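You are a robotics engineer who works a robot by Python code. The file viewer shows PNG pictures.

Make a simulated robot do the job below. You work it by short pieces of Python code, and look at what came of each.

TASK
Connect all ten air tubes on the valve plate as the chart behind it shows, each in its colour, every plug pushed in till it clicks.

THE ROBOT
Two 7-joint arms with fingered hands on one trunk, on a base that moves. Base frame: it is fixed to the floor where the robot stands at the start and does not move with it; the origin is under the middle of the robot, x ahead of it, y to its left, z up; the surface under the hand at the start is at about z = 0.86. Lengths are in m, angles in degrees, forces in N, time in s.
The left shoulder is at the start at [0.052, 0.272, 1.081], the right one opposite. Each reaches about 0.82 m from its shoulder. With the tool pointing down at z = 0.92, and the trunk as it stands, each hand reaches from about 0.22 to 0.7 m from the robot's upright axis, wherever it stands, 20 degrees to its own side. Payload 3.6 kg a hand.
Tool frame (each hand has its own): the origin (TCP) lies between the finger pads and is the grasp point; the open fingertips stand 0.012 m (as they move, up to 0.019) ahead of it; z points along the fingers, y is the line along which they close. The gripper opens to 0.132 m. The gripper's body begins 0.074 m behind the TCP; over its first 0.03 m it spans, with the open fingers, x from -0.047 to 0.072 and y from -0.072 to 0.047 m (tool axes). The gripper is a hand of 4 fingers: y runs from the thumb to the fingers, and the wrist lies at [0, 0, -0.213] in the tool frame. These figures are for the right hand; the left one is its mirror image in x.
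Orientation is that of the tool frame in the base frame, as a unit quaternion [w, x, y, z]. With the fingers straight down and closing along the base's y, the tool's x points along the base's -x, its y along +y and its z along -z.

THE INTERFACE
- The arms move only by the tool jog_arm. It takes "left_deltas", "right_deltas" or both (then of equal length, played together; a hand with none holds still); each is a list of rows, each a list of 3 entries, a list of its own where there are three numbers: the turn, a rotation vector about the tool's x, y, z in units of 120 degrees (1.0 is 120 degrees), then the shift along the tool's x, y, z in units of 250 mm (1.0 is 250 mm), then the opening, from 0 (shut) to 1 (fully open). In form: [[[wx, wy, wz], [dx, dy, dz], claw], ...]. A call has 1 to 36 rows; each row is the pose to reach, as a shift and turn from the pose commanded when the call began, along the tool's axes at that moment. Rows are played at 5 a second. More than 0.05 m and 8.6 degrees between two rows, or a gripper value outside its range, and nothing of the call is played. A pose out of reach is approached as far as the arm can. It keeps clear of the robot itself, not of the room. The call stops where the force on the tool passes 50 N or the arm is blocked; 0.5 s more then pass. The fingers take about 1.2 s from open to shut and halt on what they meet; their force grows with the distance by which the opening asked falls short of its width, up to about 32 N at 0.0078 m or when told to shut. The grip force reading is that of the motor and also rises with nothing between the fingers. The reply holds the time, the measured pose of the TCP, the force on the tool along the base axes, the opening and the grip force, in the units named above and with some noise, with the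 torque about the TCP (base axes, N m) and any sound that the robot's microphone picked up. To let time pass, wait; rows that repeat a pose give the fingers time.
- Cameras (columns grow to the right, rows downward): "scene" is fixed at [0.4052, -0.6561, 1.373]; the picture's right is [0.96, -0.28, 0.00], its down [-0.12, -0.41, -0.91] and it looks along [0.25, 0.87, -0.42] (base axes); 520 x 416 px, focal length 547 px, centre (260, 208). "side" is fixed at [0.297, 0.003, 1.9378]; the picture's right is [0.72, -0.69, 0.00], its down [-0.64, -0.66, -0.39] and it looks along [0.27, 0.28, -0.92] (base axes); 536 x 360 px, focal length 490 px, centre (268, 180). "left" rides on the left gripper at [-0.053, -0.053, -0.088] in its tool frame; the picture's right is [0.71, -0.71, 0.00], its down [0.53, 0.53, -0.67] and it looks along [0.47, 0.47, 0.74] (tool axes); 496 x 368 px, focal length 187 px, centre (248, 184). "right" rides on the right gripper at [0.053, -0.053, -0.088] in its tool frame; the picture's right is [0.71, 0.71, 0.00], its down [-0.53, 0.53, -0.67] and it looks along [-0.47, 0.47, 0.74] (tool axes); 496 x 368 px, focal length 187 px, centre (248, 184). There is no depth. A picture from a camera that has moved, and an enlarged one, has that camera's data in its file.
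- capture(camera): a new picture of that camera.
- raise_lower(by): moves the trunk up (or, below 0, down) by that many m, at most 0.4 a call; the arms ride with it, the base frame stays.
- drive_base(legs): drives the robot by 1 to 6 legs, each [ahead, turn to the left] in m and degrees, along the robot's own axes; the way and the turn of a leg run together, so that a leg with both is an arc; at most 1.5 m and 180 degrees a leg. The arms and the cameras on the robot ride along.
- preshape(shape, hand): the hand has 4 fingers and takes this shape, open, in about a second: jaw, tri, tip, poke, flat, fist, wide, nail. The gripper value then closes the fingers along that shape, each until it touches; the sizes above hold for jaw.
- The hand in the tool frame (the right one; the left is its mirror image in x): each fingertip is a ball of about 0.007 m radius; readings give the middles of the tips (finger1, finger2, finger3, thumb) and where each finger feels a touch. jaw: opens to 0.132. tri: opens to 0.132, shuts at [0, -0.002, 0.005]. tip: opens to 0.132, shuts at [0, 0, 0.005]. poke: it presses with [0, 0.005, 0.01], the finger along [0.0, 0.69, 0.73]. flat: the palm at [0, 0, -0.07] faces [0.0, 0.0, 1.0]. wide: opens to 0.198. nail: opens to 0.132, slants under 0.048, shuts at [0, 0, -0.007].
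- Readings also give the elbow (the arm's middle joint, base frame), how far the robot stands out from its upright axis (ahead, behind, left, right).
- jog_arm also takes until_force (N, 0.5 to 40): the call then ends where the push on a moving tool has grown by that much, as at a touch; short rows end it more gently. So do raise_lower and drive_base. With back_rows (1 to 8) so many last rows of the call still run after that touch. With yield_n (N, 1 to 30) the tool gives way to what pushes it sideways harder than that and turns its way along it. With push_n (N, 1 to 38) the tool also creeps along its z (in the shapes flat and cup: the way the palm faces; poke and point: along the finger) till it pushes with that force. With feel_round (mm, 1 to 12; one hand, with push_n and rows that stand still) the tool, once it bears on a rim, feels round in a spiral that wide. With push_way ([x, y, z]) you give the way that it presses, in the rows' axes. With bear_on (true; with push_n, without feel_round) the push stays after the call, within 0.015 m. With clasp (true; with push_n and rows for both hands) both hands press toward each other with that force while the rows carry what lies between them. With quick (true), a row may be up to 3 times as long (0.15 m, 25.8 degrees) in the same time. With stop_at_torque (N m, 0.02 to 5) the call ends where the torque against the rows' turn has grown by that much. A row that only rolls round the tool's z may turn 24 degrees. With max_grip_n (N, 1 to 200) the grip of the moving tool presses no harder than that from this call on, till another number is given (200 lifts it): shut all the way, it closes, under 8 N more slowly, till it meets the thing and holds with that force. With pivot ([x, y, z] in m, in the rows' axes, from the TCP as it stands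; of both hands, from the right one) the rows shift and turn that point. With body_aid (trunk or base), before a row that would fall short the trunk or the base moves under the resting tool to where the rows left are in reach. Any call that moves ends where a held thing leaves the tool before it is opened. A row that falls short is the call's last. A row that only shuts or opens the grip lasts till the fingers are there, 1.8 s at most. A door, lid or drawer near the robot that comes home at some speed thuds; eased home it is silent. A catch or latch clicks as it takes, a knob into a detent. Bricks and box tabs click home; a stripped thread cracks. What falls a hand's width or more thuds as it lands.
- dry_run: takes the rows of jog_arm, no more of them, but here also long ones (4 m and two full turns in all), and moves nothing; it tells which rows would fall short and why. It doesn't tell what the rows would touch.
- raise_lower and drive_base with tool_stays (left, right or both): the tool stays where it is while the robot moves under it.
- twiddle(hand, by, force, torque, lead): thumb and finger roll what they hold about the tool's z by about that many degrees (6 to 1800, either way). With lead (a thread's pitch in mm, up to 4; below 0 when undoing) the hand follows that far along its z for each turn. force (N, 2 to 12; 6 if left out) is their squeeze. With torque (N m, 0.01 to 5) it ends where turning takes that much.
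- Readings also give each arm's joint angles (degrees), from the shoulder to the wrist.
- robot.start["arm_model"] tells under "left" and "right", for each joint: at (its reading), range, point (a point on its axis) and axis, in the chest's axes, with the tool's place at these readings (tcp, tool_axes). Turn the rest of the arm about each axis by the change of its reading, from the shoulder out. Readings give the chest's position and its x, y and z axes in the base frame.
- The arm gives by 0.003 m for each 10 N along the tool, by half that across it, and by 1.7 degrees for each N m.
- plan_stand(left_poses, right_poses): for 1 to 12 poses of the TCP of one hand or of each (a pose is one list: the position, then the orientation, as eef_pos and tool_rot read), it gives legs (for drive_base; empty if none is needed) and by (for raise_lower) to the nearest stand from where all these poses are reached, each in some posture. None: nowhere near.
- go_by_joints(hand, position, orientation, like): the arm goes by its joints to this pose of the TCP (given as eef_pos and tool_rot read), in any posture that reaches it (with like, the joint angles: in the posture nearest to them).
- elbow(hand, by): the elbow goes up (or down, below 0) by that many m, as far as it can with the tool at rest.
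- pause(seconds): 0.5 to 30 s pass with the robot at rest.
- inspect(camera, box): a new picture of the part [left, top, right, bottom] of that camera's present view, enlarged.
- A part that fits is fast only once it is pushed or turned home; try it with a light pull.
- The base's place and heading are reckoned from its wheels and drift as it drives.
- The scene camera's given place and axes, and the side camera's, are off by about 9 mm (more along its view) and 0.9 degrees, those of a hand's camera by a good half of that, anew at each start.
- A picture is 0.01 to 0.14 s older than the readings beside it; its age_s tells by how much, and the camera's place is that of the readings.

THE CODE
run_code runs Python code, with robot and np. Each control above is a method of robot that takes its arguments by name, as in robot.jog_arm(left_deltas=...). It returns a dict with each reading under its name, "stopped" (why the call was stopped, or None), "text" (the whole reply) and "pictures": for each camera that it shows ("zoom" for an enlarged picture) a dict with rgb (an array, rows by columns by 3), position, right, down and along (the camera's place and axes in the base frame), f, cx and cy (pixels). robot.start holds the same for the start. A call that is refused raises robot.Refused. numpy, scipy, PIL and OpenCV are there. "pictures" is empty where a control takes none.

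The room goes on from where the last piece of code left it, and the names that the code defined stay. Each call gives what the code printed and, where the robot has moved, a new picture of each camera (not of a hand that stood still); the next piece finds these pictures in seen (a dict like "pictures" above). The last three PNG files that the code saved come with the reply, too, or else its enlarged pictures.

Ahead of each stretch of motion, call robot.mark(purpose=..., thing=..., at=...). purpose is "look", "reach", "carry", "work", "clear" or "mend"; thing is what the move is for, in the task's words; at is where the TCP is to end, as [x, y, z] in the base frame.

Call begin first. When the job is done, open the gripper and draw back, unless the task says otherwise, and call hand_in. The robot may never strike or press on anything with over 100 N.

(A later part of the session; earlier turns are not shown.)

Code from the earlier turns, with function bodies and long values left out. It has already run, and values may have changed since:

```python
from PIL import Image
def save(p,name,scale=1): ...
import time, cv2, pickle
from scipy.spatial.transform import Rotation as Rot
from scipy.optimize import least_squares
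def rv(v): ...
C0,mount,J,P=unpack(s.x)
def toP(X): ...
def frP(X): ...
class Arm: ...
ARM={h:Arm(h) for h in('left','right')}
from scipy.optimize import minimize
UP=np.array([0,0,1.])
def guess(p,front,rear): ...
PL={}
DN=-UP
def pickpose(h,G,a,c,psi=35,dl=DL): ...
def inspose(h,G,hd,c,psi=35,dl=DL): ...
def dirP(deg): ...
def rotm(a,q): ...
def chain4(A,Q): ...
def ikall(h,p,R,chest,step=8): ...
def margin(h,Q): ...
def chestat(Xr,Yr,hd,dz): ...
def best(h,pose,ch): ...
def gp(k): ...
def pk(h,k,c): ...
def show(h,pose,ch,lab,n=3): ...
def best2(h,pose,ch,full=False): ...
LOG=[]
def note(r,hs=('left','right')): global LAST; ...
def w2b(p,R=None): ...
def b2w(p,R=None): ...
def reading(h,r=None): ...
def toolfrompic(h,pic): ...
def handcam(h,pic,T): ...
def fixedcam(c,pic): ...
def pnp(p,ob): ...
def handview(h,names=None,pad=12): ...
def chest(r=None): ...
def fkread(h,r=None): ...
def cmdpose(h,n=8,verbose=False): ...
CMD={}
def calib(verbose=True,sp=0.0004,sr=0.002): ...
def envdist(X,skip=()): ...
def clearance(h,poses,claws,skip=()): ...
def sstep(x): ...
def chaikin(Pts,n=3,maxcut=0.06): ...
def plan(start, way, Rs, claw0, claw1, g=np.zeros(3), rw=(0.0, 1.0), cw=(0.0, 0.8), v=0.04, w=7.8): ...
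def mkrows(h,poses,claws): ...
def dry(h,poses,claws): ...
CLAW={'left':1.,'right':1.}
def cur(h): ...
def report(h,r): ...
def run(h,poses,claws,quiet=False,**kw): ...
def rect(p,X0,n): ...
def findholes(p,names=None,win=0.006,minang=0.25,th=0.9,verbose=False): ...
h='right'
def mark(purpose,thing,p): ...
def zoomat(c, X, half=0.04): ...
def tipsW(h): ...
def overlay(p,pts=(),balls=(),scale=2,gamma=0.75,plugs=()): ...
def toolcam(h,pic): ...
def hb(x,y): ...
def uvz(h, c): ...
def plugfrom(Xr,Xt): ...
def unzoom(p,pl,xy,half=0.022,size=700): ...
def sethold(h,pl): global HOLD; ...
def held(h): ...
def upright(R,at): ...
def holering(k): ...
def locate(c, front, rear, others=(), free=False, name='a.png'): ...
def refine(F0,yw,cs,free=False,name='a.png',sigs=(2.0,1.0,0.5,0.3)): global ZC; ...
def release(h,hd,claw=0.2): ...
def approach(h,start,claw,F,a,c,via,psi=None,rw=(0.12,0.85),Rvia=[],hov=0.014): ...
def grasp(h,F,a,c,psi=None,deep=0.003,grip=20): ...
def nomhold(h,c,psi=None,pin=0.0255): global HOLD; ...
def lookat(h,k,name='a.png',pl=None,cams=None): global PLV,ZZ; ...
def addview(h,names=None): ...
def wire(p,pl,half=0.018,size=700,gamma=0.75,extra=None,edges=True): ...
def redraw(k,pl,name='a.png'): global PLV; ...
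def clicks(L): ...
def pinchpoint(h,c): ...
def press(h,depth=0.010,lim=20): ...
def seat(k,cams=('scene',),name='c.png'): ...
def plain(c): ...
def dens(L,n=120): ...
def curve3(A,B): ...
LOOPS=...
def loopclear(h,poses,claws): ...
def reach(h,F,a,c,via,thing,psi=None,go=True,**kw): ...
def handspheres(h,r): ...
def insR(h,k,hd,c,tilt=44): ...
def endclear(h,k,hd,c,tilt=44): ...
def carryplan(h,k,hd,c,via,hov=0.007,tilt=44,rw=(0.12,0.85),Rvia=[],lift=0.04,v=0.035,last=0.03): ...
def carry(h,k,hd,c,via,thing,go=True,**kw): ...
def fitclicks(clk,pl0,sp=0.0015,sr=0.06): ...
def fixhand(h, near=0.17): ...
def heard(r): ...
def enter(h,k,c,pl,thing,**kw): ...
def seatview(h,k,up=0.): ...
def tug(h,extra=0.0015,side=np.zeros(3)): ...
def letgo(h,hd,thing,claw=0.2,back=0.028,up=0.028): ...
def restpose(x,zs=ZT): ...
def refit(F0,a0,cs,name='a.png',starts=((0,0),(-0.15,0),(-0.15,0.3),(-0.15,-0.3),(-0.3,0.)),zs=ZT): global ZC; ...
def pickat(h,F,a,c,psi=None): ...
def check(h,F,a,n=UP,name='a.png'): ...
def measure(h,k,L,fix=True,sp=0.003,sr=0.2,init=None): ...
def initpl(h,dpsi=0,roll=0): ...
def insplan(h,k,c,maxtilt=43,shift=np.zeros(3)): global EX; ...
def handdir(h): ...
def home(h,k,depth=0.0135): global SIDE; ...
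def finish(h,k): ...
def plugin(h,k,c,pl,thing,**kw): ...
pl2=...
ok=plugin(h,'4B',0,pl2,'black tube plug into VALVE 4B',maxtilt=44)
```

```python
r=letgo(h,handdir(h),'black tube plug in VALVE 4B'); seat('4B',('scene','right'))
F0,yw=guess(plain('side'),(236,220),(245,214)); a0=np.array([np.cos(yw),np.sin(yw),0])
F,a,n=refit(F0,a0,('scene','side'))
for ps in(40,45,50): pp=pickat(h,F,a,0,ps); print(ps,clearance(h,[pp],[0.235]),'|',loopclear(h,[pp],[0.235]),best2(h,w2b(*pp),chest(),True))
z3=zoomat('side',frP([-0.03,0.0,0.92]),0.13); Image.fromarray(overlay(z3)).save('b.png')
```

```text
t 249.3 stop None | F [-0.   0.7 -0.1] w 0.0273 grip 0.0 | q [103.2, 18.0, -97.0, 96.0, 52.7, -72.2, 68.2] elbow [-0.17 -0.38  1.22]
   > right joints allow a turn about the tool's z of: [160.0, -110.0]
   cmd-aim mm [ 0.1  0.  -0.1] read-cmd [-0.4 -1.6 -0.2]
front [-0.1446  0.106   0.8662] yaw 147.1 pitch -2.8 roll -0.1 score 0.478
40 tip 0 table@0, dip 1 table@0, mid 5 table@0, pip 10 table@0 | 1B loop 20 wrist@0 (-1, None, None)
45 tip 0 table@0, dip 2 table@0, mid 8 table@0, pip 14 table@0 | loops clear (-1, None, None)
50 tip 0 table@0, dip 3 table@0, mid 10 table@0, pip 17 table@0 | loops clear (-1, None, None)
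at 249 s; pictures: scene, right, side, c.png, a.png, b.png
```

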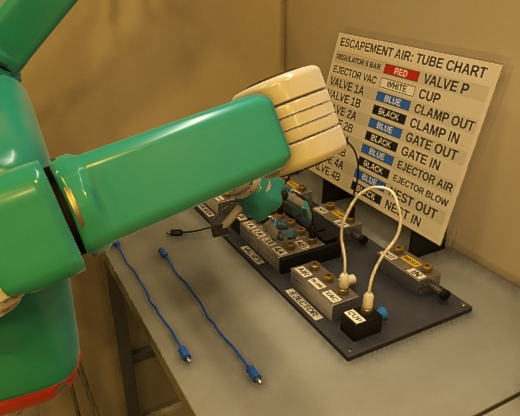

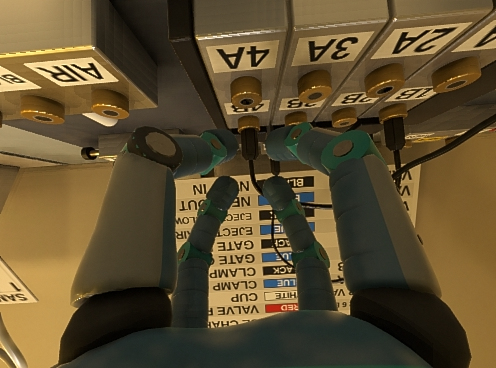

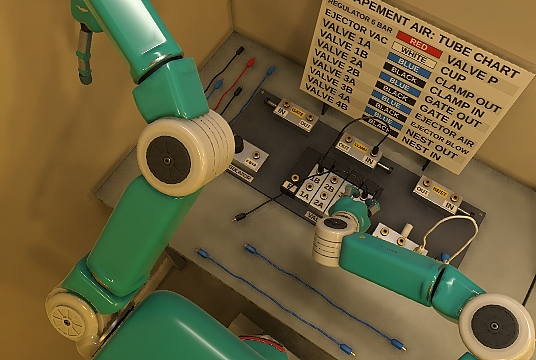

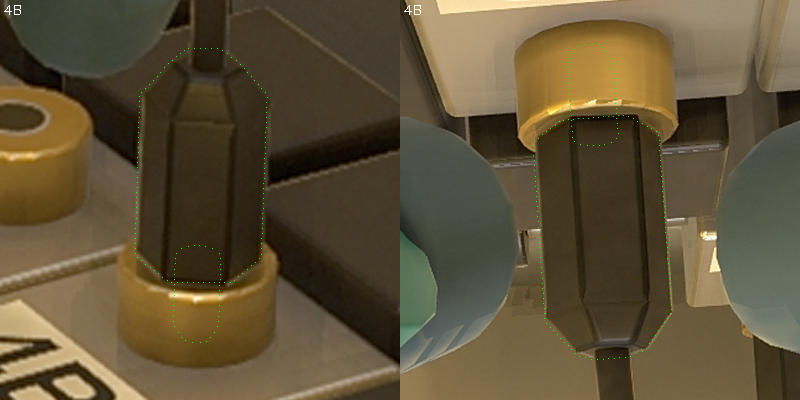

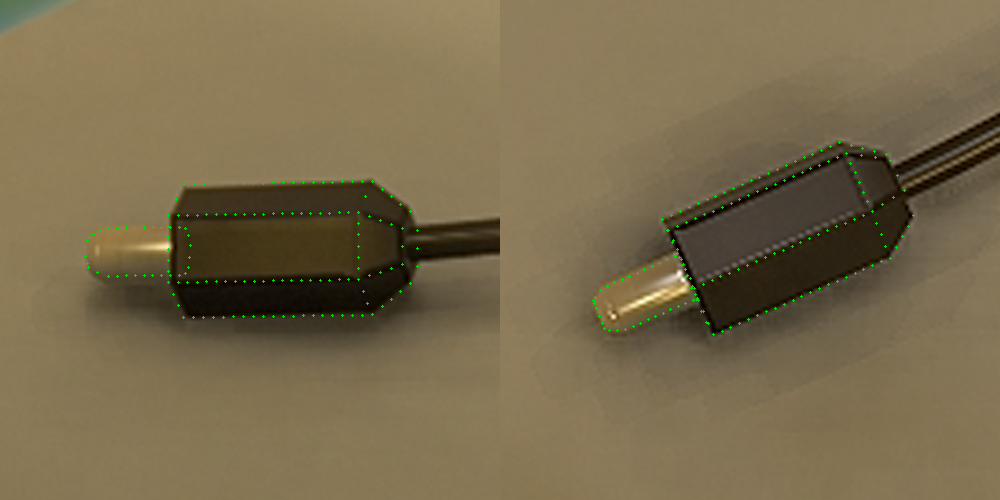

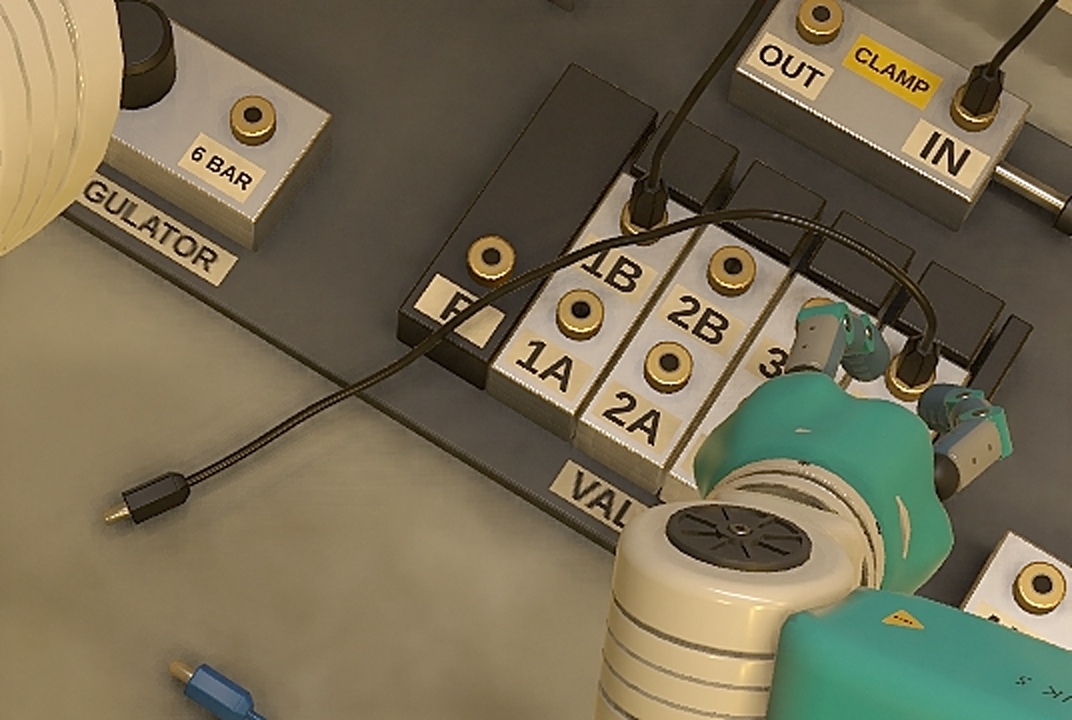

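```python
FREE=(F,a,n)
LOOPS['4Bfree']=None; del LOOPS['4Bfree']
def chestmoved(d,turn,dz=0):
    cp,cR=chest(); bx,by,bh=LAST['robot x, y, heading']; bh=np.radians(bh); t=np.radians(turn); B=np.array([bx,by,0])
    Rz=rv(UP*t); return B+d*np.array([np.cos(bh+t/2),np.sin(bh+t/2),0])+Rz@(cp-B)+dz*UP,Rz@cR
def best3(h,pose,ch,fam=None,full=False):
    Q,E=ikall(h,*w2b(*pose),ch,8)
    if not len(Q): return -1
    Ep=toP(E); ok=(Ep[:,1]<0.335)&((Ep[:,2]>0.99)|(Ep[:,0]<-0.33))&(Q[:,5]<0)&(Q[:,1]>np.radians(-1))
    if fam is not None: ok&=(Q[:,2]*fam>-0.3)
    if not ok.any(): return -1
    m=margin(h,Q[ok]); i=m.argmax()
    return (int(m[i]),np.degrees(Q[ok][i]).round().astype(int).tolist(),Ep[ok][i].round(2).tolist()) if full else int(m[i])
def ip(h,k,hd,t=43): return inspose(h,P[k]+0.014*UP,dirP(hd),0,t,0.0097)
LT={'free':pickat('left',F,a,0,47),'NI130':ip('left','NIN',130),'NI150':ip('left','NIN',150)}
for k in('L1f','L2f','L3f','L4f','L5f'): LT[k]=pickat('left',PL[k][0],dirP(5) if k=='L1f' else PL[k][1],0,47)
LT['s140']=pickat('left',frP([-0.17,0.2,0.866]),dirP(140),0,47)
for k,hd in(('1A',170),('2A',180),('2B',200),('3B',160),('P',180),('REG',180),('GIN',175),('GOUT',180),('COUT',130),('BLOW',165)): LT[k]=ip('left',k,hd)
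RT={'free':pickat('right',F,a,0,47),'F3l':pickat('right',*PL['F3l'],0,47),'F1l':pickat('right',*PL['F1l'],0,47),'F1r':pickat('right',*PL['F1r'],0,49),'s-120':pickat('right',frP([-0.17,-0.33,0.866]),dirP(-125),0,47)}
for k,hd in(('4A',180),('NOUT',170),('NIN',150),('3A',180),('AIR',180),('2A',185)): RT[k]=ip('right',k,hd)
print(' '*12,' '.join('%5s'%k for k in LT),'|',' '.join('%5s'%k for k in RT))
for d,t in((0,0),(0.04,0),(0.06,0),(0.02,-8),(0.04,-6),(0.05,10),(0.06,14)):
    ch=chestmoved(d,t); print('%5.2f %5d '%(d,t),' '.join('%5d'%best3('left',p,ch) for p in LT.values()),'|',' '.join('%5d'%best3('right',p,ch,-1) for p in RT.values()))
ch=chestmoved(0.04,-3)
for k,p in LT.items(): print(k,best3('left',p,ch,-1,True),best3('left',p,ch,1,True))
```

```text
free NI130 NI150   L1f   L2f   L3f   L4f   L5f  s140    1A    2A    2B    3B     P   REG   GIN  GOUT  COUT  BLOW |  free   F3l   F1l   F1r s-120    4A  NOUT   NIN    3A   AIR    2A
 0.00     0     27    25    23    -1    27    42    18    45    27    18    24    35    34    17    14    43    51    68    38 |    -1    31    -1    27    27    38    43    42    32    35    27
 0.04     0     27    35    30    47    26    33    10    23    27    10    17    34    25     9     6    27    40    55    37 |    -1    28    -1    24    27    36    46    42    31    28    27
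 0.06     0     28    37    32    37    25    30    10    19    25     7    13    30    21     6     2    18    35    50    36 |    -1    26    -1    26    27    35    45    40    30    25    26
 0.02    -8     27    47    42    47    31    35    26    28    26     6    12    29    21     5     3    18    36    50    38 |    -1    26    -1    22    27    30    32    31    23    40    -1
 0.04    -6     28    46    40    41    28    32    23    26    23     5    11    27    19     3     1    18    33    48    36 |    -1    27    -1    23    27    31    37    38    25    34    -1
 0.05    10     27    -1    -1    20    10    44     2    39    27    19    25    36    34    17    14    43    50    62    27 |    -1    30    12    22    28    29    42    35    35    16    35
 0.06    14     27    -1    -1    -1     2    39     2    37    27    21    27    38    37    19    16    46    53    57    23 |    27    25    22    18    23    24    39    34    31    11    35
free (27, [93, 50, -112, 105, 120, -87, -11], [-0.1, 0.24, 1.21]) -1
NI130 (40, [89, 18, -88, 61, 75, -35, -16], [-0.09, 0.08, 1.15]) -1
NI150 (35, [90, 13, -88, 63, 56, -48, 17], [-0.09, 0.05, 1.15]) -1
L1f (46, [42, 36, 16, 55, 26, -62, 126], [-0.17, 0.28, 0.99]) (46, [42, 36, 16, 55, 26, -62, 126], [-0.17, 0.28, 0.99])
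L2f -1 (27, [85, 6, 120, 94, -35, -73, 44], [-0.09, 0.08, 1.11])
L3f (30, [36, 47, -8, 67, 42, -59, 142], [-0.2, 0.33, 1.0]) (30, [81, 8, 112, 68, -39, -60, 63], [-0.09, 0.1, 1.09])
L4f -1 (18, [93, 2, 128, 97, -37, -67, 39], [-0.09, 0.05, 1.14])
L5f (18, [39, 45, -16, 71, 38, -60, 153], [-0.19, 0.31, 1.0]) (25, [88, 2, 120, 72, -44, -53, 63], [-0.09, 0.06, 1.12])
s140 (26, [95, 63, -120, 117, 109, -85, -19], [-0.14, 0.3, 1.23]) -1
1A (8, [119, 42, -136, 136, 27, -59, 97], [-0.12, 0.18, 1.32]) -1
2A (14, [119, 32, -128, 130, 44, -64, 101], [-0.11, 0.12, 1.32]) -1
2B (30, [106, 33, -112, 113, 58, -79, 92], [-0.09, 0.14, 1.26]) -1
3B (22, [53, 41, -56, 121, 28, -85, 20], [-0.14, 0.26, 1.02]) -1
P (6, [117, 46, -136, 137, 31, -64, 99], [-0.12, 0.2, 1.32]) -1
REG (4, [9, 21, 0, 140, 12, -103, -23], [-0.33, 0.25, 0.87]) (4, [9, 21, 0, 140, 12, -103, -23], [-0.33, 0.25, 0.87])
GIN (18, [103, 70, -128, 107, 37, -32, 54], [-0.16, 0.33, 1.27]) -1
GOUT (37, [49, 56, -48, 107, 34, -75, 19], [-0.17, 0.33, 1.06]) -1
COUT (51, [45, 43, -32, 92, 64, -63, -50], [-0.16, 0.29, 1.01]) -1
BLOW (39, [106, 16, -104, 104, 50, -69, 73], [-0.1, 0.05, 1.23]) -1
at 249 s; pictures: none, as the robot has not moved
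```

```python
def jac(h,q,ch):
    p,R,pts,axs=ARM[h].fk(q); cp,cR=ch; J=np.vstack([np.cross(axs,p-pts).T,axs.T]); return cp+cR@p,cR@R,np.vstack([cR@J[:3],cR@J[3:]]),cp+cR@pts[3]
def track(h,q,poses,ch,W=np.ones(7),k0=0.,kl=0.,sub=2):
    A=ARM[h]; mid=A.lim.mean(1); half=(A.lim[:,1]-A.lim[:,0])/2; out=[]; q=q.copy()
    for p,R in poses:
        for it in range(sub+1):
            pc,Rc,J,E=jac(h,q,ch); e=np.r_[p-pc,Rot.from_matrix(R@Rc.T).as_rotvec()]
            if it==sub: break
            Wi=1/W; Jp=(Wi[:,None]*J.T)@np.linalg.inv((J*Wi)@J.T+1e-5*np.eye(6)); x=(q-mid)/half
            q+=Jp@e+(np.eye(7)-Jp@J)@(-k0*x-kl*np.sign(x)*np.maximum(np.abs(x)-0.75,0))/sub
        out.append((q.copy(),E,np.linalg.norm(e[:3])))
    return out
moves=[]
for A_,B_ in zip(LOG[1:-1],LOG[2:]):
    qa,qb=np.radians(A_['right_joint angles']),np.radians(B_['right_joint angles'])
    if np.abs(qa-qb).max()>0.5:
        ch=chest(B_); pa,Ra,_,_=jac('right',qa,ch); pb,Rb,_,Eb=jac('right',qb,ch); v=Rot.from_matrix(Rb@Ra.T).as_rotvec()
        moves.append((qa,qb,ch,[(pa+(pb-pa)*t+0.05*np.sin(np.pi*t)*UP,rv(v*t)@Ra) for t in np.r_[np.linspace(0,1,19)[1:],1,1,1]],Eb))
def errs(x,verbose=False):
    r=[]
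    for qa,qb,ch,po,Eb in moves:
        q,E,_=track('right',qa,po,ch,np.exp(np.r_[x[:4],x[4],x[4],x[4]]-x[0]*0),abs(x[5]),abs(x[6]))[-1]; r+=list(E-Eb)
        if verbose: print(np.degrees(qb).round().astype(int),np.degrees(q).round().astype(int),(np.linalg.norm(E-Eb)*1000).round())
    return np.array(r)
errs(np.zeros(7),True)
s=least_squares(lambda x:np.r_[errs(x)/0.01,x[:5]/1.0],np.r_[np.zeros(5),0.02,0.1],max_nfev=25,diff_step=1e-2,x_scale=[1]*5+[0.05,0.2]); print(s.x.round(3)); errs(s.x,True); IKX=s.x
```

```text
[ 78  23 -82  92  92 -26  29] [ 70  21 -73  92  85 -35  28] 41.0
[ 118   17 -107  116   61  -70   -4] [ 117   17 -106  116   61  -71   -4] 3.0
[ 106   24 -125   84  114  -94  -50] [ 106   24 -126   84  115  -94  -51] 3.0
[ 112   50 -120  122   46  -53   69] [ 113   50 -121  122   46  -53   70] 6.0
[ 84  -1 -84  74  90 -30 122] [ 88  -1 -89  74  97 -25 122] 23.0
[104   2 -96  68  62 -57  40] [ 108    1 -103   68   67  -52   43] 23.0
[  98   12 -105   64  116 -103  -37] [  89   13  -89   64  102 -114  -33] 47.0
[  99    7 -102   50   76  -41   13] [ 101    7 -106   50   80  -38   14] 9.0
[ 103    2  -98   91  108 -102  -28] [ 107    1 -102   91  112  -97  -30] 23.0
[103  15 -99  85  57 -68  58] [101  15 -97  85  56 -69  58] 7.0
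[ 0.165  1.016 -1.061 -0.014 -0.094  0.011  0.349]
[ 78  23 -82  92  92 -26  29] [ 78  23 -82  93  92 -26  28] 2.0
[ 118   17 -107  116   61  -70   -4] [ 115   17 -105  116   60  -72   -5] 13.0
[ 106   24 -125   84  114  -94  -50] [ 104   26 -121   84  111  -97  -49] 14.0
[ 112   50 -120  122   46  -53   69] [ 111   50 -119  122   46  -54   68] 4.0
[ 84  -1 -84  74  90 -30 122] [ 83  -1 -82  74  88 -31 122] 6.0
[104   2 -96  68  62 -57  40] [ 108    1 -103   68   67  -52   43] 22.0
[  98   12 -105   64  116 -103  -37] [  95   13  -99   64  111 -107  -35] 17.0
[  99    7 -102   50   76  -41   13] [  99    7 -101   50   76  -41   13] 1.0
[ 103    2  -98   91  108 -102  -28] [ 108    1 -102   91  112  -97  -30] 25.0
[103  15 -99  85  57 -68  58] [103  15 -99  85  57 -68  58] 0.0
at 249 s; pictures: none, as the robot has not moved
```

```python
def qnow(h): return np.radians(LAST[h+'_joint angles'])
def armpts(h,q,ch=None):
    cp,cR=ch or chest(); p,R,pts,_=ARM[h].fk(q); return b2w(cp+cR@pts[1]),b2w(cp+cR@pts[3]),b2w(cp+cR@pts[5]),b2w(cp+cR@p,cR@R)
def armline(h,q,ch=None):
    S,E,W,(p,R)=armpts(h,q,ch); return np.vstack([np.linspace(S,E,8),np.linspace(E,W,8)[1:],np.linspace(W,p,6)[1:]])
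def predict(h,poses,q=None,ch=None,verbose=True):
    x=IKX; ch=ch or chest(); out=track(h,qnow(h) if q is None else q,[w2b(*p) for p in poses],ch,np.exp(np.r_[x[:4],x[4],x[4],x[4]]),abs(x[5]),abs(x[6]))
    Q=np.array([o[0] for o in out]); E=toP([b2w(o[1]) for o in out]); L=[armline(h,q,ch) for q in Q]; o='left' if h=='right' else 'right'; Lo=armline(o,qnow(o),ch)
    da=min(np.linalg.norm(l[:,None]-Lo[None],axis=2).min() for l in L)
    dl=min([(min(np.linalg.norm(l[5:15,None]-dens(lp,40)[None],axis=2).min() for l in L)-0.042,k) for k,lp in LOOPS.items()])
    if verbose: print('   model: end q',np.degrees(Q[-1]).round().astype(int).tolist(),'elbow',E[-1].round(2),'maxY %.3f minZ %.3f margin %.0f minq2 %.0f err %.1f other arm %.2f forearm-loop %.3f %s'%(E[:,1].max(),E[:,2].min(),margin(h,Q).min(),np.degrees(Q[:,1].min()),max(o_[2] for o_ in out)*1000,da,*dl))
    return Q
def losgap(c,X,h,q):
    o=C0[c]['position']; d=X-o; L=armline(h,q)[:16]; t=np.clip((L-o)@d/(d@d),0,1); return np.linalg.norm(o+t[:,None]*d-L,axis=1).min()
def jointpath(h,qs,claws,n=25):
    Q=np.vstack([np.linspace(a,b,n) for a,b in zip(qs[:-1],qs[1:])]); A=[armpts(h,q) for q in Q]; poses=[a[3] for a in A]; E=toP([a[1] for a in A]); T=toP([p for p,R in poses])
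    print('  ',clearance(h,poses,[claws]*len(poses)),'|',loopclear(h,poses,[claws]*len(poses)),'| elbow maxY %.3f minZ %.3f'%(E[:,1].max(),E[:,2].min()),'tcp len %.2f'%np.linalg.norm(np.diff(T,axis=0),axis=1).sum(),'minq2',np.degrees(Q[:,1].min()).round()); return T,E,poses
Rp=pickat('right',*PL['F3l'],0,47)[1]
for X,f in(([-0.15,-0.27,0.98],0.0),([-0.15,-0.27,0.98],0.5),([-0.17,-0.22,0.98],0.5),([-0.17,-0.22,0.98],1.0)):
    R1=rv(f*Rot.from_matrix(Rp@cur('right')[1].T).as_rotvec())@cur('right')[1]
    poses,claws=plan(cur('right'),[frP([-0.06,-0.14,0.97]),frP(X)],R1,0.2,0.235,rw=(0.2,1)); print(X,f,len(poses),clearance('right',poses,claws),loopclear('right',poses,claws),dry('right',poses,claws)); Q=predict('right',poses); print('   los',losgap('scene',P['NIN'],'right',Q[-1]).round(3))
CMD['left']=cmdpose('left',8,True)
F,a,n=FREE; pp=pickat('left',F,a,0,47); hov=(pp[0]+0.07*UP,pp[1]); print(best3('left',hov,chest(),-1,True))
qg=np.radians(best3('left',hov,chest(),-1,True)[1])
T,E,_=jointpath('left',[qnow('left'),qg],1.0); print(T[::4].round(2).tolist())
for mid in([45,20,0,95,0,-60,5],[55,20,0,90,0,-90,5],[65,20,-10,80,0,-100,5]):
    T,E,_=jointpath('left',[qnow('left'),np.radians(mid),qg],1.0); print(mid,T[::6].round(2).tolist())
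```

```text
[-0.15, -0.27, 0.98] 0.0 8 clear loops clear right hand would fall short: row 7, 8 (row 7: joint 4 at its end (1 is at the shoulder); short by 0.004 m and 0.0 degrees; the last pose is in reach with the trunk moved by 0.05 m; with body_aid the robot looks for a place from which the rows are in reach)
   model: end q [107, 43, -102, 147, 46, -87, 91] elbow [-0.19 -0.5   1.27] maxY -0.388 minZ 1.226 margin -3 minq2 19 err 0.0 other arm 0.34 forearm-loop 0.166 white
   los 0.136
[-0.15, -0.27, 0.98] 0.5 12 clear loops clear every row is in reach
   model: end q [83, 59, -71, 134, 79, -73, 94] elbow [-0.23 -0.61  1.2 ] maxY -0.388 minZ 1.195 margin 10 minq2 19 err 0.0 other arm 0.34 forearm-loop 0.167 white
   los 0.026
[-0.17, -0.22, 0.98] 0.5 12 clear loops clear every row is in reach
   model: end q [85, 48, -70, 134, 76, -78, 104] elbow [-0.2  -0.56  1.18] maxY -0.388 minZ 1.183 margin 10 minq2 19 err 0.0 other arm 0.33 forearm-loop 0.167 white
   los 0.041
[-0.17, -0.22, 0.98] 1.0 18 clear loops clear every row is in reach
   model: end q [56, 55, -49, 129, 92, -61, 118] elbow [-0.27 -0.63  1.08] maxY -0.388 minZ 1.079 margin 15 minq2 19 err 0.0 other arm 0.33 forearm-loop 0.161 white
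   los 0.102
cmd-reading [-0.0013 -0.0001  0.0023] [-0.03 -0.12  0.04] res mm 0.61
(23, [108, 44, -120, 95, 132, -92, -24], [-0.16, 0.22, 1.28])
   tip -9 wall@4, dip 1 wall@4, mid 9 wall@4, pip 16 wall@3 | loops clear | elbow maxY 0.215 minZ 1.275 tcp len 1.56 minq2 15.0
[[-0.12, 0.3, 1.32], [-0.11, 0.36, 1.47], [-0.13, 0.27, 1.66], [-0.09, 0.03, 1.68], [0.01, -0.12, 1.44], [0.01, -0.05, 1.12], [-0.14, 0.1, 0.95]]
   tip -81 wall@10, dip -68 wall@9, mid -56 wall@9, pip -45 wall@9, prox -26 wall@9, palm -2 wall@9, body 15 wall@9 | 1B loop -1 mid@30 | elbow maxY 0.215 minZ 0.963 tcp len 1.47 minq2 15.0
[45, 20, 0, 95, 0, -60, 5] [[-0.12, 0.3, 1.32], [-0.05, 0.41, 1.31], [0.03, 0.44, 1.34], [0.15, 0.34, 1.31], [0.21, 0.14, 1.11], [0.16, -0.08, 1.1], [0.04, -0.16, 0.99], [-0.06, -0.05, 0.91], [-0.13, 0.09, 0.94]]
   tip -45 wall@9, dip -34 wall@9, mid -24 wall@9, pip -14 wall@9, prox 4 wall@9 | 1B loop 1 tip@32 | elbow maxY 0.215 minZ 1.008 tcp len 1.27 minq2 15.0
[55, 20, 0, 90, 0, -90, 5] [[-0.12, 0.3, 1.32], [-0.06, 0.38, 1.31], [0.03, 0.4, 1.33], [0.14, 0.31, 1.29], [0.19, 0.15, 1.09], [0.15, -0.03, 1.1], [0.05, -0.11, 1.01], [-0.05, -0.03, 0.94], [-0.13, 0.09, 0.94]]
   tip -18 wall@8, dip -8 wall@7, mid 1 wall@7, pip 9 wall@7 | 1B loop -3 dip@36 | elbow maxY 0.215 minZ 1.055 tcp len 1.19 minq2 15.0
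[65, 20, -10, 80, 0, -100, 5] [[-0.12, 0.3, 1.32], [-0.06, 0.36, 1.34], [0.03, 0.35, 1.37], [0.14, 0.25, 1.32], [0.19, 0.11, 1.1], [0.15, -0.03, 1.1], [0.06, -0.08, 1.02], [-0.03, -0.01, 0.95], [-0.12, 0.09, 0.95]]
at 249 s; pictures: scene, side
```

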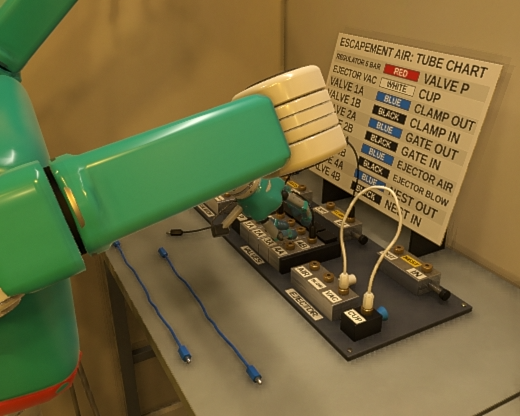

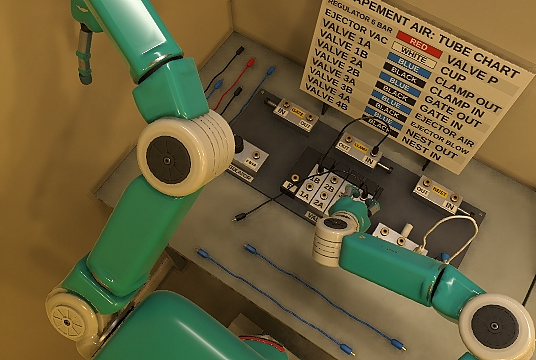

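```python
hL='left'; F,a,n=FREE; pp=pickat(hL,F,a,0,47); start=cur(hL)
nin=ip(hL,'NIN',140); ninh=(nin[0]+0.04*UP,nin[1])
def Rdir(az,tilt,roll):
    z=np.cos(np.radians(tilt))*DN+np.sin(np.radians(tilt))*dirP(az); z0=start[1][:,2]; c=np.cross(z0,z); R=rv(c/np.linalg.norm(c)*np.arccos(z0@z))@start[1]; return R@rv([0,0,np.radians(roll)])
def coarse(poses,k): return [poses[i] for i in range(len(poses)-1,-1,-k)][::-1]
good=[]
t=time.time()
for X in([-0.02,0.12,1.15],[0.08,0.15,1.15],[-0.1,0.1,1.25],[0.05,0.05,1.25]):
  for az,tilt in((0,40),(0,80),(-50,60),(40,60)):
    for roll in(0,):
        Rm=Rdir(az,tilt,roll)
        p1,_=plan(start,[frP(X)],Rm,1,0.3); p2,_=plan(p1[-1],[pp[0]+0.12*UP,pp[0]+0.014*UP],pp[1],0.3,0.3,rw=(0,0.85))
        d=dry(hL,coarse(p1,2)+coarse(p2,2),[0.3]*60); print(X,az,tilt,roll,d[:110])
        if 'every row' in d: good.append((X,az,tilt,roll))
print(time.time()-t)
```

```text
[-0.02, 0.12, 1.15] 0 40 0 left hand would fall short: row 5, 6, 7, 8, 9, 10, 11, 12, 13, 14, 15, 16, 17, 18, 19, 20 (row 5: the arm woul
[-0.02, 0.12, 1.15] 0 80 0 left hand would fall short: row 5, 6, 7, 8, 9, 10, 11, 12, 13, 14, 15, 16, 17, 18, 19, 20, 21 (row 5: the arm 
[-0.02, 0.12, 1.15] -50 60 0 left hand would fall short: row 13, 14, 15, 16, 17, 18, 19 (row 13: the arm would meet the robot's body; short
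[-0.02, 0.12, 1.15] 40 60 0 left hand would fall short: row 3, 4, 5, 6, 7, 8, 9, 10, 11, 12, 13, 14, 15, 16, 17, 18, 19 (row 3: the arm wo
[0.08, 0.15, 1.15] 0 40 0 left hand would fall short: row 5, 6, 7, 8, 9, 10, 11, 12, 13, 14, 15, 16, 17, 18, 19, 20 (row 5: the arm woul
[0.08, 0.15, 1.15] 0 80 0 left hand would fall short: row 6, 7, 8, 9, 10, 11, 12, 13, 14, 15, 16, 17, 18, 19, 20, 21, 22 (row 6: the arm
[0.08, 0.15, 1.15] -50 60 0 left hand would fall short: row 13, 14, 15, 16, 17, 18, 19, 20 (row 13: joint 3, 6 at its end (1 is at the sho
[0.08, 0.15, 1.15] 40 60 0 left hand would fall short: row 4, 5, 6, 7, 8, 9, 10, 11, 12, 13, 14, 15, 16, 17, 18, 19, 20, 21 (row 4: the a
[-0.1, 0.1, 1.25] 0 40 0 left hand would fall short: row 3, 4, 5, 6, 7, 8, 9, 10, 11, 12, 13, 14, 15, 16, 17, 18, 19 (row 3: the arm wo
[-0.1, 0.1, 1.25] 0 80 0 left hand would fall short: row 3, 4, 5, 6, 7, 8, 9, 10, 11, 12, 13, 14, 15, 16, 17, 18, 19, 20, 21 (row 3: th
[-0.1, 0.1, 1.25] -50 60 0 left hand would fall short: row 12, 13, 14, 15, 16, 17, 18, 19 (row 12: the arm would meet the robot's body; s
[-0.1, 0.1, 1.25] 40 60 0 left hand would fall short: row 3, 4, 5, 6, 7, 8, 9, 10, 11, 12, 13, 14, 15, 16, 17, 18, 19, 20 (row 3: the ar
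[0.05, 0.05, 1.25] 0 40 0 left hand would fall short: row 4, 5, 6, 7, 8, 9, 10, 11, 12, 13, 14, 15, 16, 17, 18, 19, 20 (row 4: the arm w
[0.05, 0.05, 1.25] 0 80 0 left hand would fall short: row 4, 5, 6, 7, 8, 9, 10, 11, 12, 13, 14, 15, 16, 17, 18, 19, 20, 21, 22 (row 4: t
[0.05, 0.05, 1.25] -50 60 0 left hand would fall short: row 7, 13, 14, 15, 16, 17, 18, 19, 20, 21 (row 7: the arm would meet the robot's b
[0.05, 0.05, 1.25] 40 60 0 left hand would fall short: row 4, 5, 6, 7, 8, 9, 10, 11, 12, 13, 14, 15, 16, 17, 18, 19, 20, 21 (row 4: the a
44.24228882789612
at 249 s; pictures: scene, side
```

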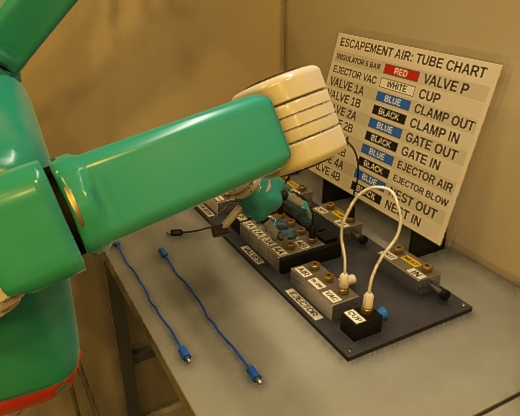

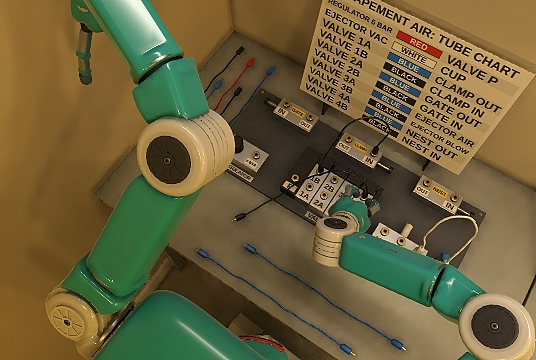

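```python
import inspect as _ins
p1=robot.capture(camera='scene')['pictures']['scene']; p2=robot.capture(camera='side')['pictures']['side']
save(p1,'a.png',2); save(p2,'b.png',2)
```

```text
at 249 s; pictures: a.png, b.png
```

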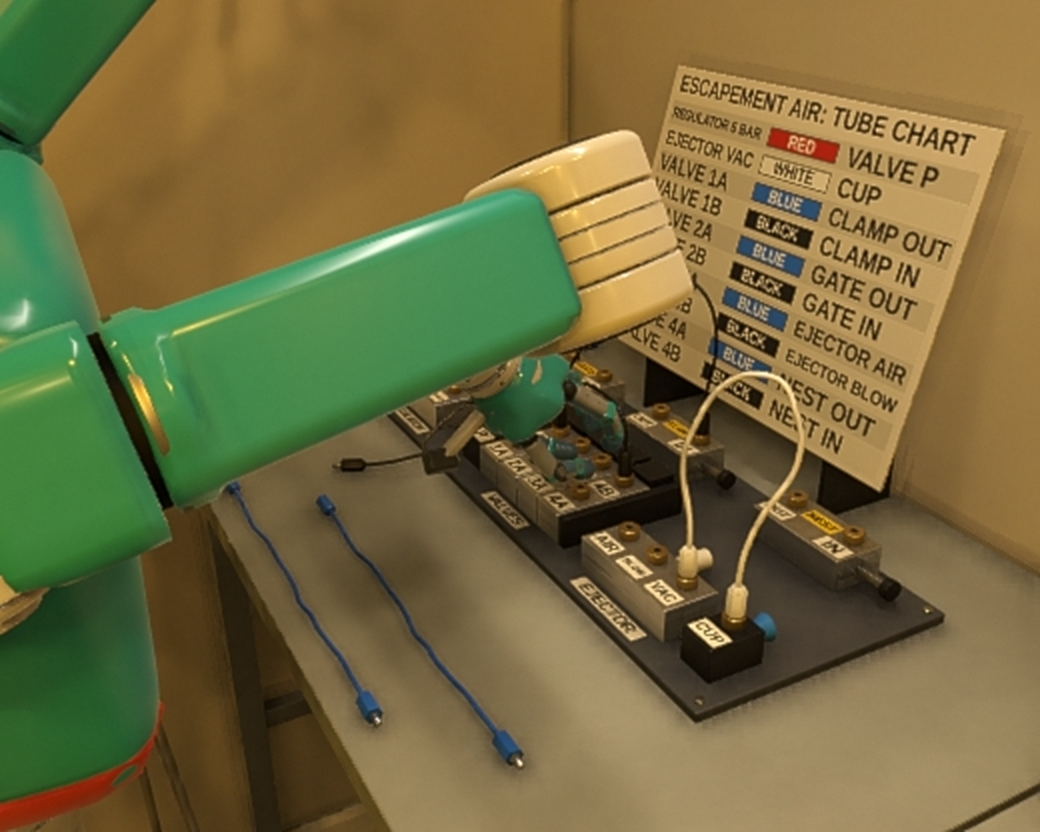

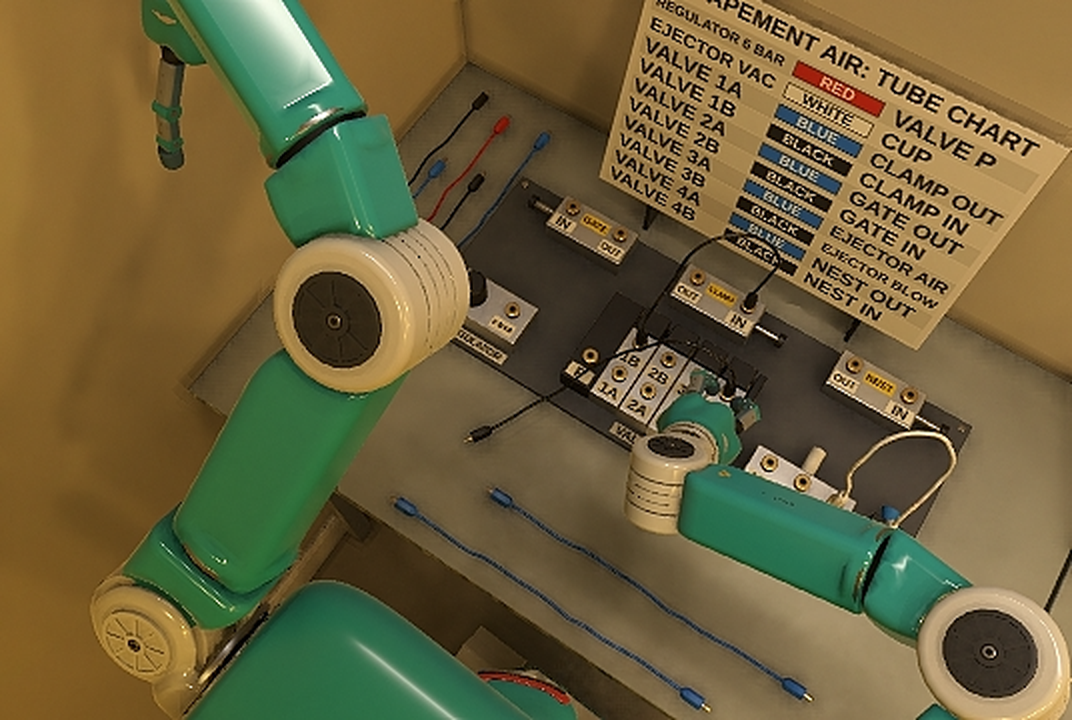

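```python
F,a,n=FREE
print('right',toP(cur('right')[0]).round(3),'left',toP(cur('left')[0]).round(3), CLAW)
print([toP(x).round(3) for x in armpts('left',qnow('left'))[:3]])
ch=chest()
for psi in (40,47,55):
    pp=pickat('left',F,a,0,psi)
    for fam in (1,-1):
        print(psi,fam,best3('left',pp,ch,fam,True))
for hd in (120,135,150,165,180):
    print(hd,[best3('left',ip('left','NIN',hd),ch,fam,True) for fam in (1,-1)])
import time
```

```text
right [ 0.003 -0.114  0.949] left [-0.124  0.304  1.324] {'left': 1.0, 'right': 0.2}
[array([-0.45 ,  0.138,  1.185]), array([-0.233,  0.073,  1.402]), array([-0.122,  0.303,  1.537])]
40 1 -1
40 -1 (20, [97, 35, -120, 84, 130, -94, -26], [-0.14, 0.19, 1.21])
47 1 -1
47 -1 (27, [99, 40, -120, 91, 127, -87, -23], [-0.15, 0.21, 1.22])
55 1 -1
55 -1 (30, [96, 47, -112, 99, 118, -84, -17], [-0.16, 0.25, 1.22])
120 [-1, -1]
135 [-1, (26, [91, 3, -88, 34, 92, -35, -35], [-0.16, 0.03, 1.13])]
150 [-1, (23, [92, 0, -88, 36, 72, -41, -5], [-0.17, 0.01, 1.14])]
165 [-1, -1]
180 [-1, -1]
at 249 s; pictures: none, as the robot has not moved
```

```python
h='left'; start=cur('left'); ch=chest()
pp=pickat('left',F,a,0,47)
def devline(T):
    d=T[-1]-T[0]; t=np.clip((T-T[0])@d/(d@d),0,1); return np.linalg.norm(T-(T[0]+t[:,None]*d),axis=1).max(), min(T[0,2],T[-1,2])-T[:,2].min()
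def jp(qa,qb,n=25):
    Q=np.linspace(qa,qb,n); A=[armpts('left',q,ch) for q in Q]; T=toP([x[3][0] for x in A]); E=toP([x[1] for x in A]); W=toP([x[2] for x in A]); return T,E,W,[x[3] for x in A]
targets=[]
for up in (0.07,0.12,0.17):
    Q,E=ikall('left',*w2b(pp[0]+up*UP,pp[1]),ch,8); Ep=toP(E); ok=(Q[:,2]<0)&(Q[:,5]<0)&(Ep[:,1]<0.31)&(margin('left',Q)>8)
    print(up,ok.sum()); 
    for q,e in list(zip(Q[ok],Ep[ok])): targets.append((up,q,e))
for t in targets[::3]: print(t[0],np.degrees(t[1]).round(),t[2].round(2))
T,E,W,_=jp(qnow('left'),targets[0][1]); print(T[::3].round(2),devline(T))
```

```text
0.07 6
0.12 5
0.17 4
0.07 [  92.   49.  -96.   95.  120. -106.  -14.] [-0.16  0.26  1.21]
0.07 [ 108.   44. -120.   95.  132.  -92.  -24.] [-0.16  0.22  1.28]
0.12 [ 103.   50. -104.   96.  128. -105.  -17.] [-0.17  0.25  1.26]
0.12 [ 119.   43. -128.   96.  140.  -92.  -29.] [-0.18  0.2   1.33]
0.17 [ 120.   48. -120.   96.  139. -101.  -26.] [-0.19  0.22  1.34]
[[-0.12  0.3   1.32]
 [-0.1   0.35  1.4 ]
 [-0.1   0.36  1.51]
 [-0.09  0.28  1.61]
 [-0.04  0.14  1.62]
 [ 0.03  0.01  1.5 ]
 [ 0.06 -0.03  1.28]
 [-0.    0.02  1.07]
 [-0.14  0.1   0.95]] (np.float64(0.3757827079314023), np.float64(0.0))
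at 249 s; pictures: none, as the robot has not moved
```

```python
rng=np.random.default_rng(0); res_=[]
t0=time.time()
x=IKX; Wt=np.exp(np.r_[x[:4],x[4],x[4],x[4]])
def slerp(p0,R0,p1,R1,n):
    v=Rot.from_matrix(R1@R0.T).as_rotvec(); return [(p0+(p1-p0)*s,rv(v*s)@R0) for s in np.linspace(0,1,n+1)[1:]]
N=0
while time.time()-t0<45:
    N+=1
    pos=frP([rng.uniform(-0.2,0.12),rng.uniform(-0.0,0.17),rng.uniform(1.05,1.32)]); az=rng.uniform(-120,30); tl=rng.uniform(0,80); ro=rng.uniform(-120,120)
    R=Rdir(az,tl,ro); po=slerp(*start,pos,R,12)
    out=track('left',qnow('left'),[w2b(*p) for p in po],ch,Wt,abs(x[5]),abs(x[6])); Q=np.array([o[0] for o in out])
    if max(o[2] for o in out)>0.003 or margin('left',Q[3:]).min()<0 or Q[:,1].min()<np.radians(-1): continue
    for ti in (0,2,4,7):
        up,qb,eb=targets[ti]; T,E,W,poses=jp(Q[-1],qb,11); dv,sk=devline(T)
        if dv<0.3: res_.append((dv,sk,T[:,1].max(),E[:,1].max(),np.linalg.norm(np.diff(T,axis=0),axis=1).sum()+np.linalg.norm(pos-start[0]),ti,toP(pos).round(2),round(az),round(tl),round(ro),np.degrees(Q[-1]).round()))
print(N,len(res_))
for r_ in sorted(res_,key=lambda t:t[0])[:15]: print([np.round(v,2) if isinstance(v,float) else v for v in r_])
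```

```text
1923 7
[np.float64(0.27), np.float64(0.0), np.float64(0.33), np.float64(0.26), np.float64(1.47), 0, array([0.11, 0.12, 1.27]), -79, 36, 16, array([ 121.,   32.,  142.,   20., -100., -109.,   65.])]
[np.float64(0.27), np.float64(0.0), np.float64(0.22), np.float64(0.26), np.float64(1.44), 0, array([0.07, 0.1 , 1.28]), 24, 9, -42, array([ 132.,    5.,  114.,   45., -111., -107.,  108.])]
[np.float64(0.28), np.float64(0.0), np.float64(0.24), np.float64(0.26), np.float64(1.47), 0, array([0.09, 0.07, 1.26]), 30, 6, 50, array([ 129.,   11.,  129.,   27., -120., -107.,   30.])]
[np.float64(0.28), np.float64(0.0), np.float64(0.28), np.float64(0.26), np.float64(1.47), 0, array([0.03, 0.12, 1.31]), 21, 2, 70, array([ 139.,   13.,  130.,   43., -128., -112.,   -2.])]
[np.float64(0.28), np.float64(0.0), np.float64(0.23), np.float64(0.26), np.float64(1.44), 0, array([0.1 , 0.07, 1.2 ]), -112, 1, -5, array([ 121.,   12.,  125.,   22., -111., -109.,   88.])]
[np.float64(0.3), np.float64(0.0), np.float64(0.32), np.float64(0.23), np.float64(1.59), 2, array([0.11, 0.12, 1.27]), -79, 36, 16, array([ 121.,   32.,  142.,   20., -100., -109.,   65.])]
[np.float64(0.3), np.float64(0.0), np.float64(0.3), np.float64(0.26), np.float64(1.5), 0, array([0.09, 0.1 , 1.24]), -91, 6, 109, array([ 126.,   19.,  141.,   25., -125., -109.,  -29.])]
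at 249 s; pictures: none, as the robot has not moved
```

```python
q0=qnow('left'); S1,_=handspheres('left',0.073)
right_park=None
def segcost(qm,verbose=False):
    Q=np.linspace(q0,qm,13); A=[armpts('left',q,ch) for q in Q]; T=toP([x_[3][0] for x_ in A]); E=toP([x_[1] for x_ in A]); W=toP([x_[2] for x_ in A])
    dv,sk=devline(T); HS=np.array([toP(p+S1[:,:3]@R.T) for p,R in [x_[3] for x_ in A]]); wy=(HS[:,:,1]+S1[:,3]).max(1); zmin=(HS[:,:,2]-S1[:,3]).min(); xm=(HS[:,:,0]+S1[:,3]).max()
    pm,Rm=A[-1][3]; ang=np.linalg.norm(Rot.from_matrix(pp[1]@Rm.T).as_rotvec())
    po=slerp(pm,Rm,pp[0]+0.06*UP,pp[1],8); out=track('left',qm,[w2b(*p) for p in po],ch,Wt,abs(x[5]),abs(x[6]),sub=3); Q2=np.array([o[0] for o in out]); E2=toP([b2w(o[1]) for o in out]); er=max(o[2] for o in out)
    Rs=[x_[3][1] for x_ in A]; rot=sum(np.linalg.norm(Rot.from_matrix(b_@a_.T).as_rotvec()) for a_,b_ in zip(Rs[:-1],Rs[1:]))
    L=np.linalg.norm(np.diff(T,axis=0),axis=1).sum()+np.linalg.norm(pm-pp[0])
    pen=max(0,dv-0.16)+max(0,sk-0.03)+max(0,wy.max()-wy[0]-0.001)*3+max(0,1.06-zmin)+max(0,xm-0.16)+max(0,E[:,1].max()-0.31)+max(0,E2[:,1].max()-0.31)+max(0,1.0-E[:,2].min())+er*5
    pen+=0.005*(max(0,8-margin('left',Q2).min())+max(0,8-margin('left',qm))+max(0,4-np.degrees(min(Q[:,1].min(),Q2[:,1].min()))))+0.005*max(0,np.degrees(qm[2])+25)+0.002*max(0,np.degrees(qm[5])+25)
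    if verbose: print('dev %.2f sink %.2f wall %.3f/%.3f zmin %.2f xmax %.2f L %.2f rot %.0f+%.0f pen %.3f'%(dv,sk,wy[0],wy.max(),zmin,xm,L,np.degrees(rot),np.degrees(ang),pen),'\n qm',np.degrees(qm).round(),'end',np.degrees(Q2[-1]).round(),'\n',T[::3].round(2).tolist(),'\n',E[::3].round(2).tolist(),E2[-1].round(2))
    return L+0.08*(rot+ang)+20*pen
sol=[]
t0=time.time()
for init in ([80,15,-30,60,30,-70,0],[70,20,-40,80,50,-90,0],[100,15,-50,40,50,-80,-10],[85,25,-60,60,70,-80,-30]):
    r=minimize(lambda v:segcost(np.radians(v)),np.array(init,float),method='Nelder-Mead',options=dict(initial_simplex=np.vstack([init,np.array(init)+15*np.eye(7)]),maxfev=350)); sol.append((r.fun,r.x)); print(round(r.fun,2),round(time.time()-t0)); segcost(np.radians(r.x),True)
```

```text
3.42 8
dev 0.16 sink 0.00 wall 0.383/0.393 zmin 1.31 xmax 0.07 L 1.38 rot 210+112 pen 0.080 
 qm [121.  45. -40.  17. 156. -97.  -7.] end [  87.   48.  -90.   95.  116. -109.  -12.] 
 [[-0.12, 0.3, 1.32], [-0.01, 0.28, 1.53], [0.01, 0.1, 1.62], [-0.01, -0.02, 1.56], [-0.03, 0.03, 1.57]] 
 [[-0.23, 0.07, 1.4], [-0.23, 0.11, 1.41], [-0.22, 0.14, 1.4], [-0.21, 0.17, 1.39], [-0.2, 0.2, 1.37]] [-0.15  0.26  1.18]
2.61 15
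dev 0.19 sink 0.00 wall 0.383/0.383 zmin 1.31 xmax 0.16 L 1.26 rot 259+144 pen 0.039 
 qm [ 104.   33.  -25.   22.  155. -107.  -86.] end [  91.   48.  -96.   95.  119. -105.  -14.] 
 [[-0.12, 0.3, 1.32], [0.03, 0.25, 1.48], [0.06, 0.06, 1.53], [0.01, -0.06, 1.45], [-0.01, -0.03, 1.44]] 
 [[-0.23, 0.07, 1.4], [-0.21, 0.1, 1.38], [-0.19, 0.12, 1.36], [-0.17, 0.14, 1.33], [-0.15, 0.17, 1.28]] [-0.15  0.26  1.2 ]
2.91 22
dev 0.19 sink 0.00 wall 0.383/0.387 zmin 1.31 xmax 0.03 L 1.31 rot 251+133 pen 0.053 
 qm [ 130.   41.  -29.   21.  117. -107. -105.] end [  96.   47. -103.   95.  122. -101.  -16.] 
 [[-0.12, 0.3, 1.32], [-0.03, 0.28, 1.52], [-0.01, 0.13, 1.63], [-0.03, -0.0, 1.59], [-0.06, -0.02, 1.55]] 
 [[-0.23, 0.07, 1.4], [-0.24, 0.1, 1.41], [-0.24, 0.13, 1.42], [-0.24, 0.15, 1.42], [-0.23, 0.17, 1.41]] [-0.15  0.25  1.22]
3.08 30
dev 0.18 sink 0.00 wall 0.383/0.390 zmin 1.31 xmax 0.12 L 1.19 rot 217+110 pen 0.072 
 qm [ 113.   41.  -25.   19.  124. -107.  -62.] end [  87.   48.  -91.   95.  117. -108.  -12.] 
 [[-0.12, 0.3, 1.32], [-0.0, 0.29, 1.48], [0.05, 0.14, 1.56], [0.05, 0.02, 1.49], [0.03, 0.02, 1.45]] 
 [[-0.23, 0.07, 1.4], [-0.22, 0.11, 1.4], [-0.21, 0.14, 1.38], [-0.19, 0.17, 1.36], [-0.18, 0.2, 1.33]] [-0.15  0.26  1.19]
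at 249 s; pictures: none, as the robot has not moved
```

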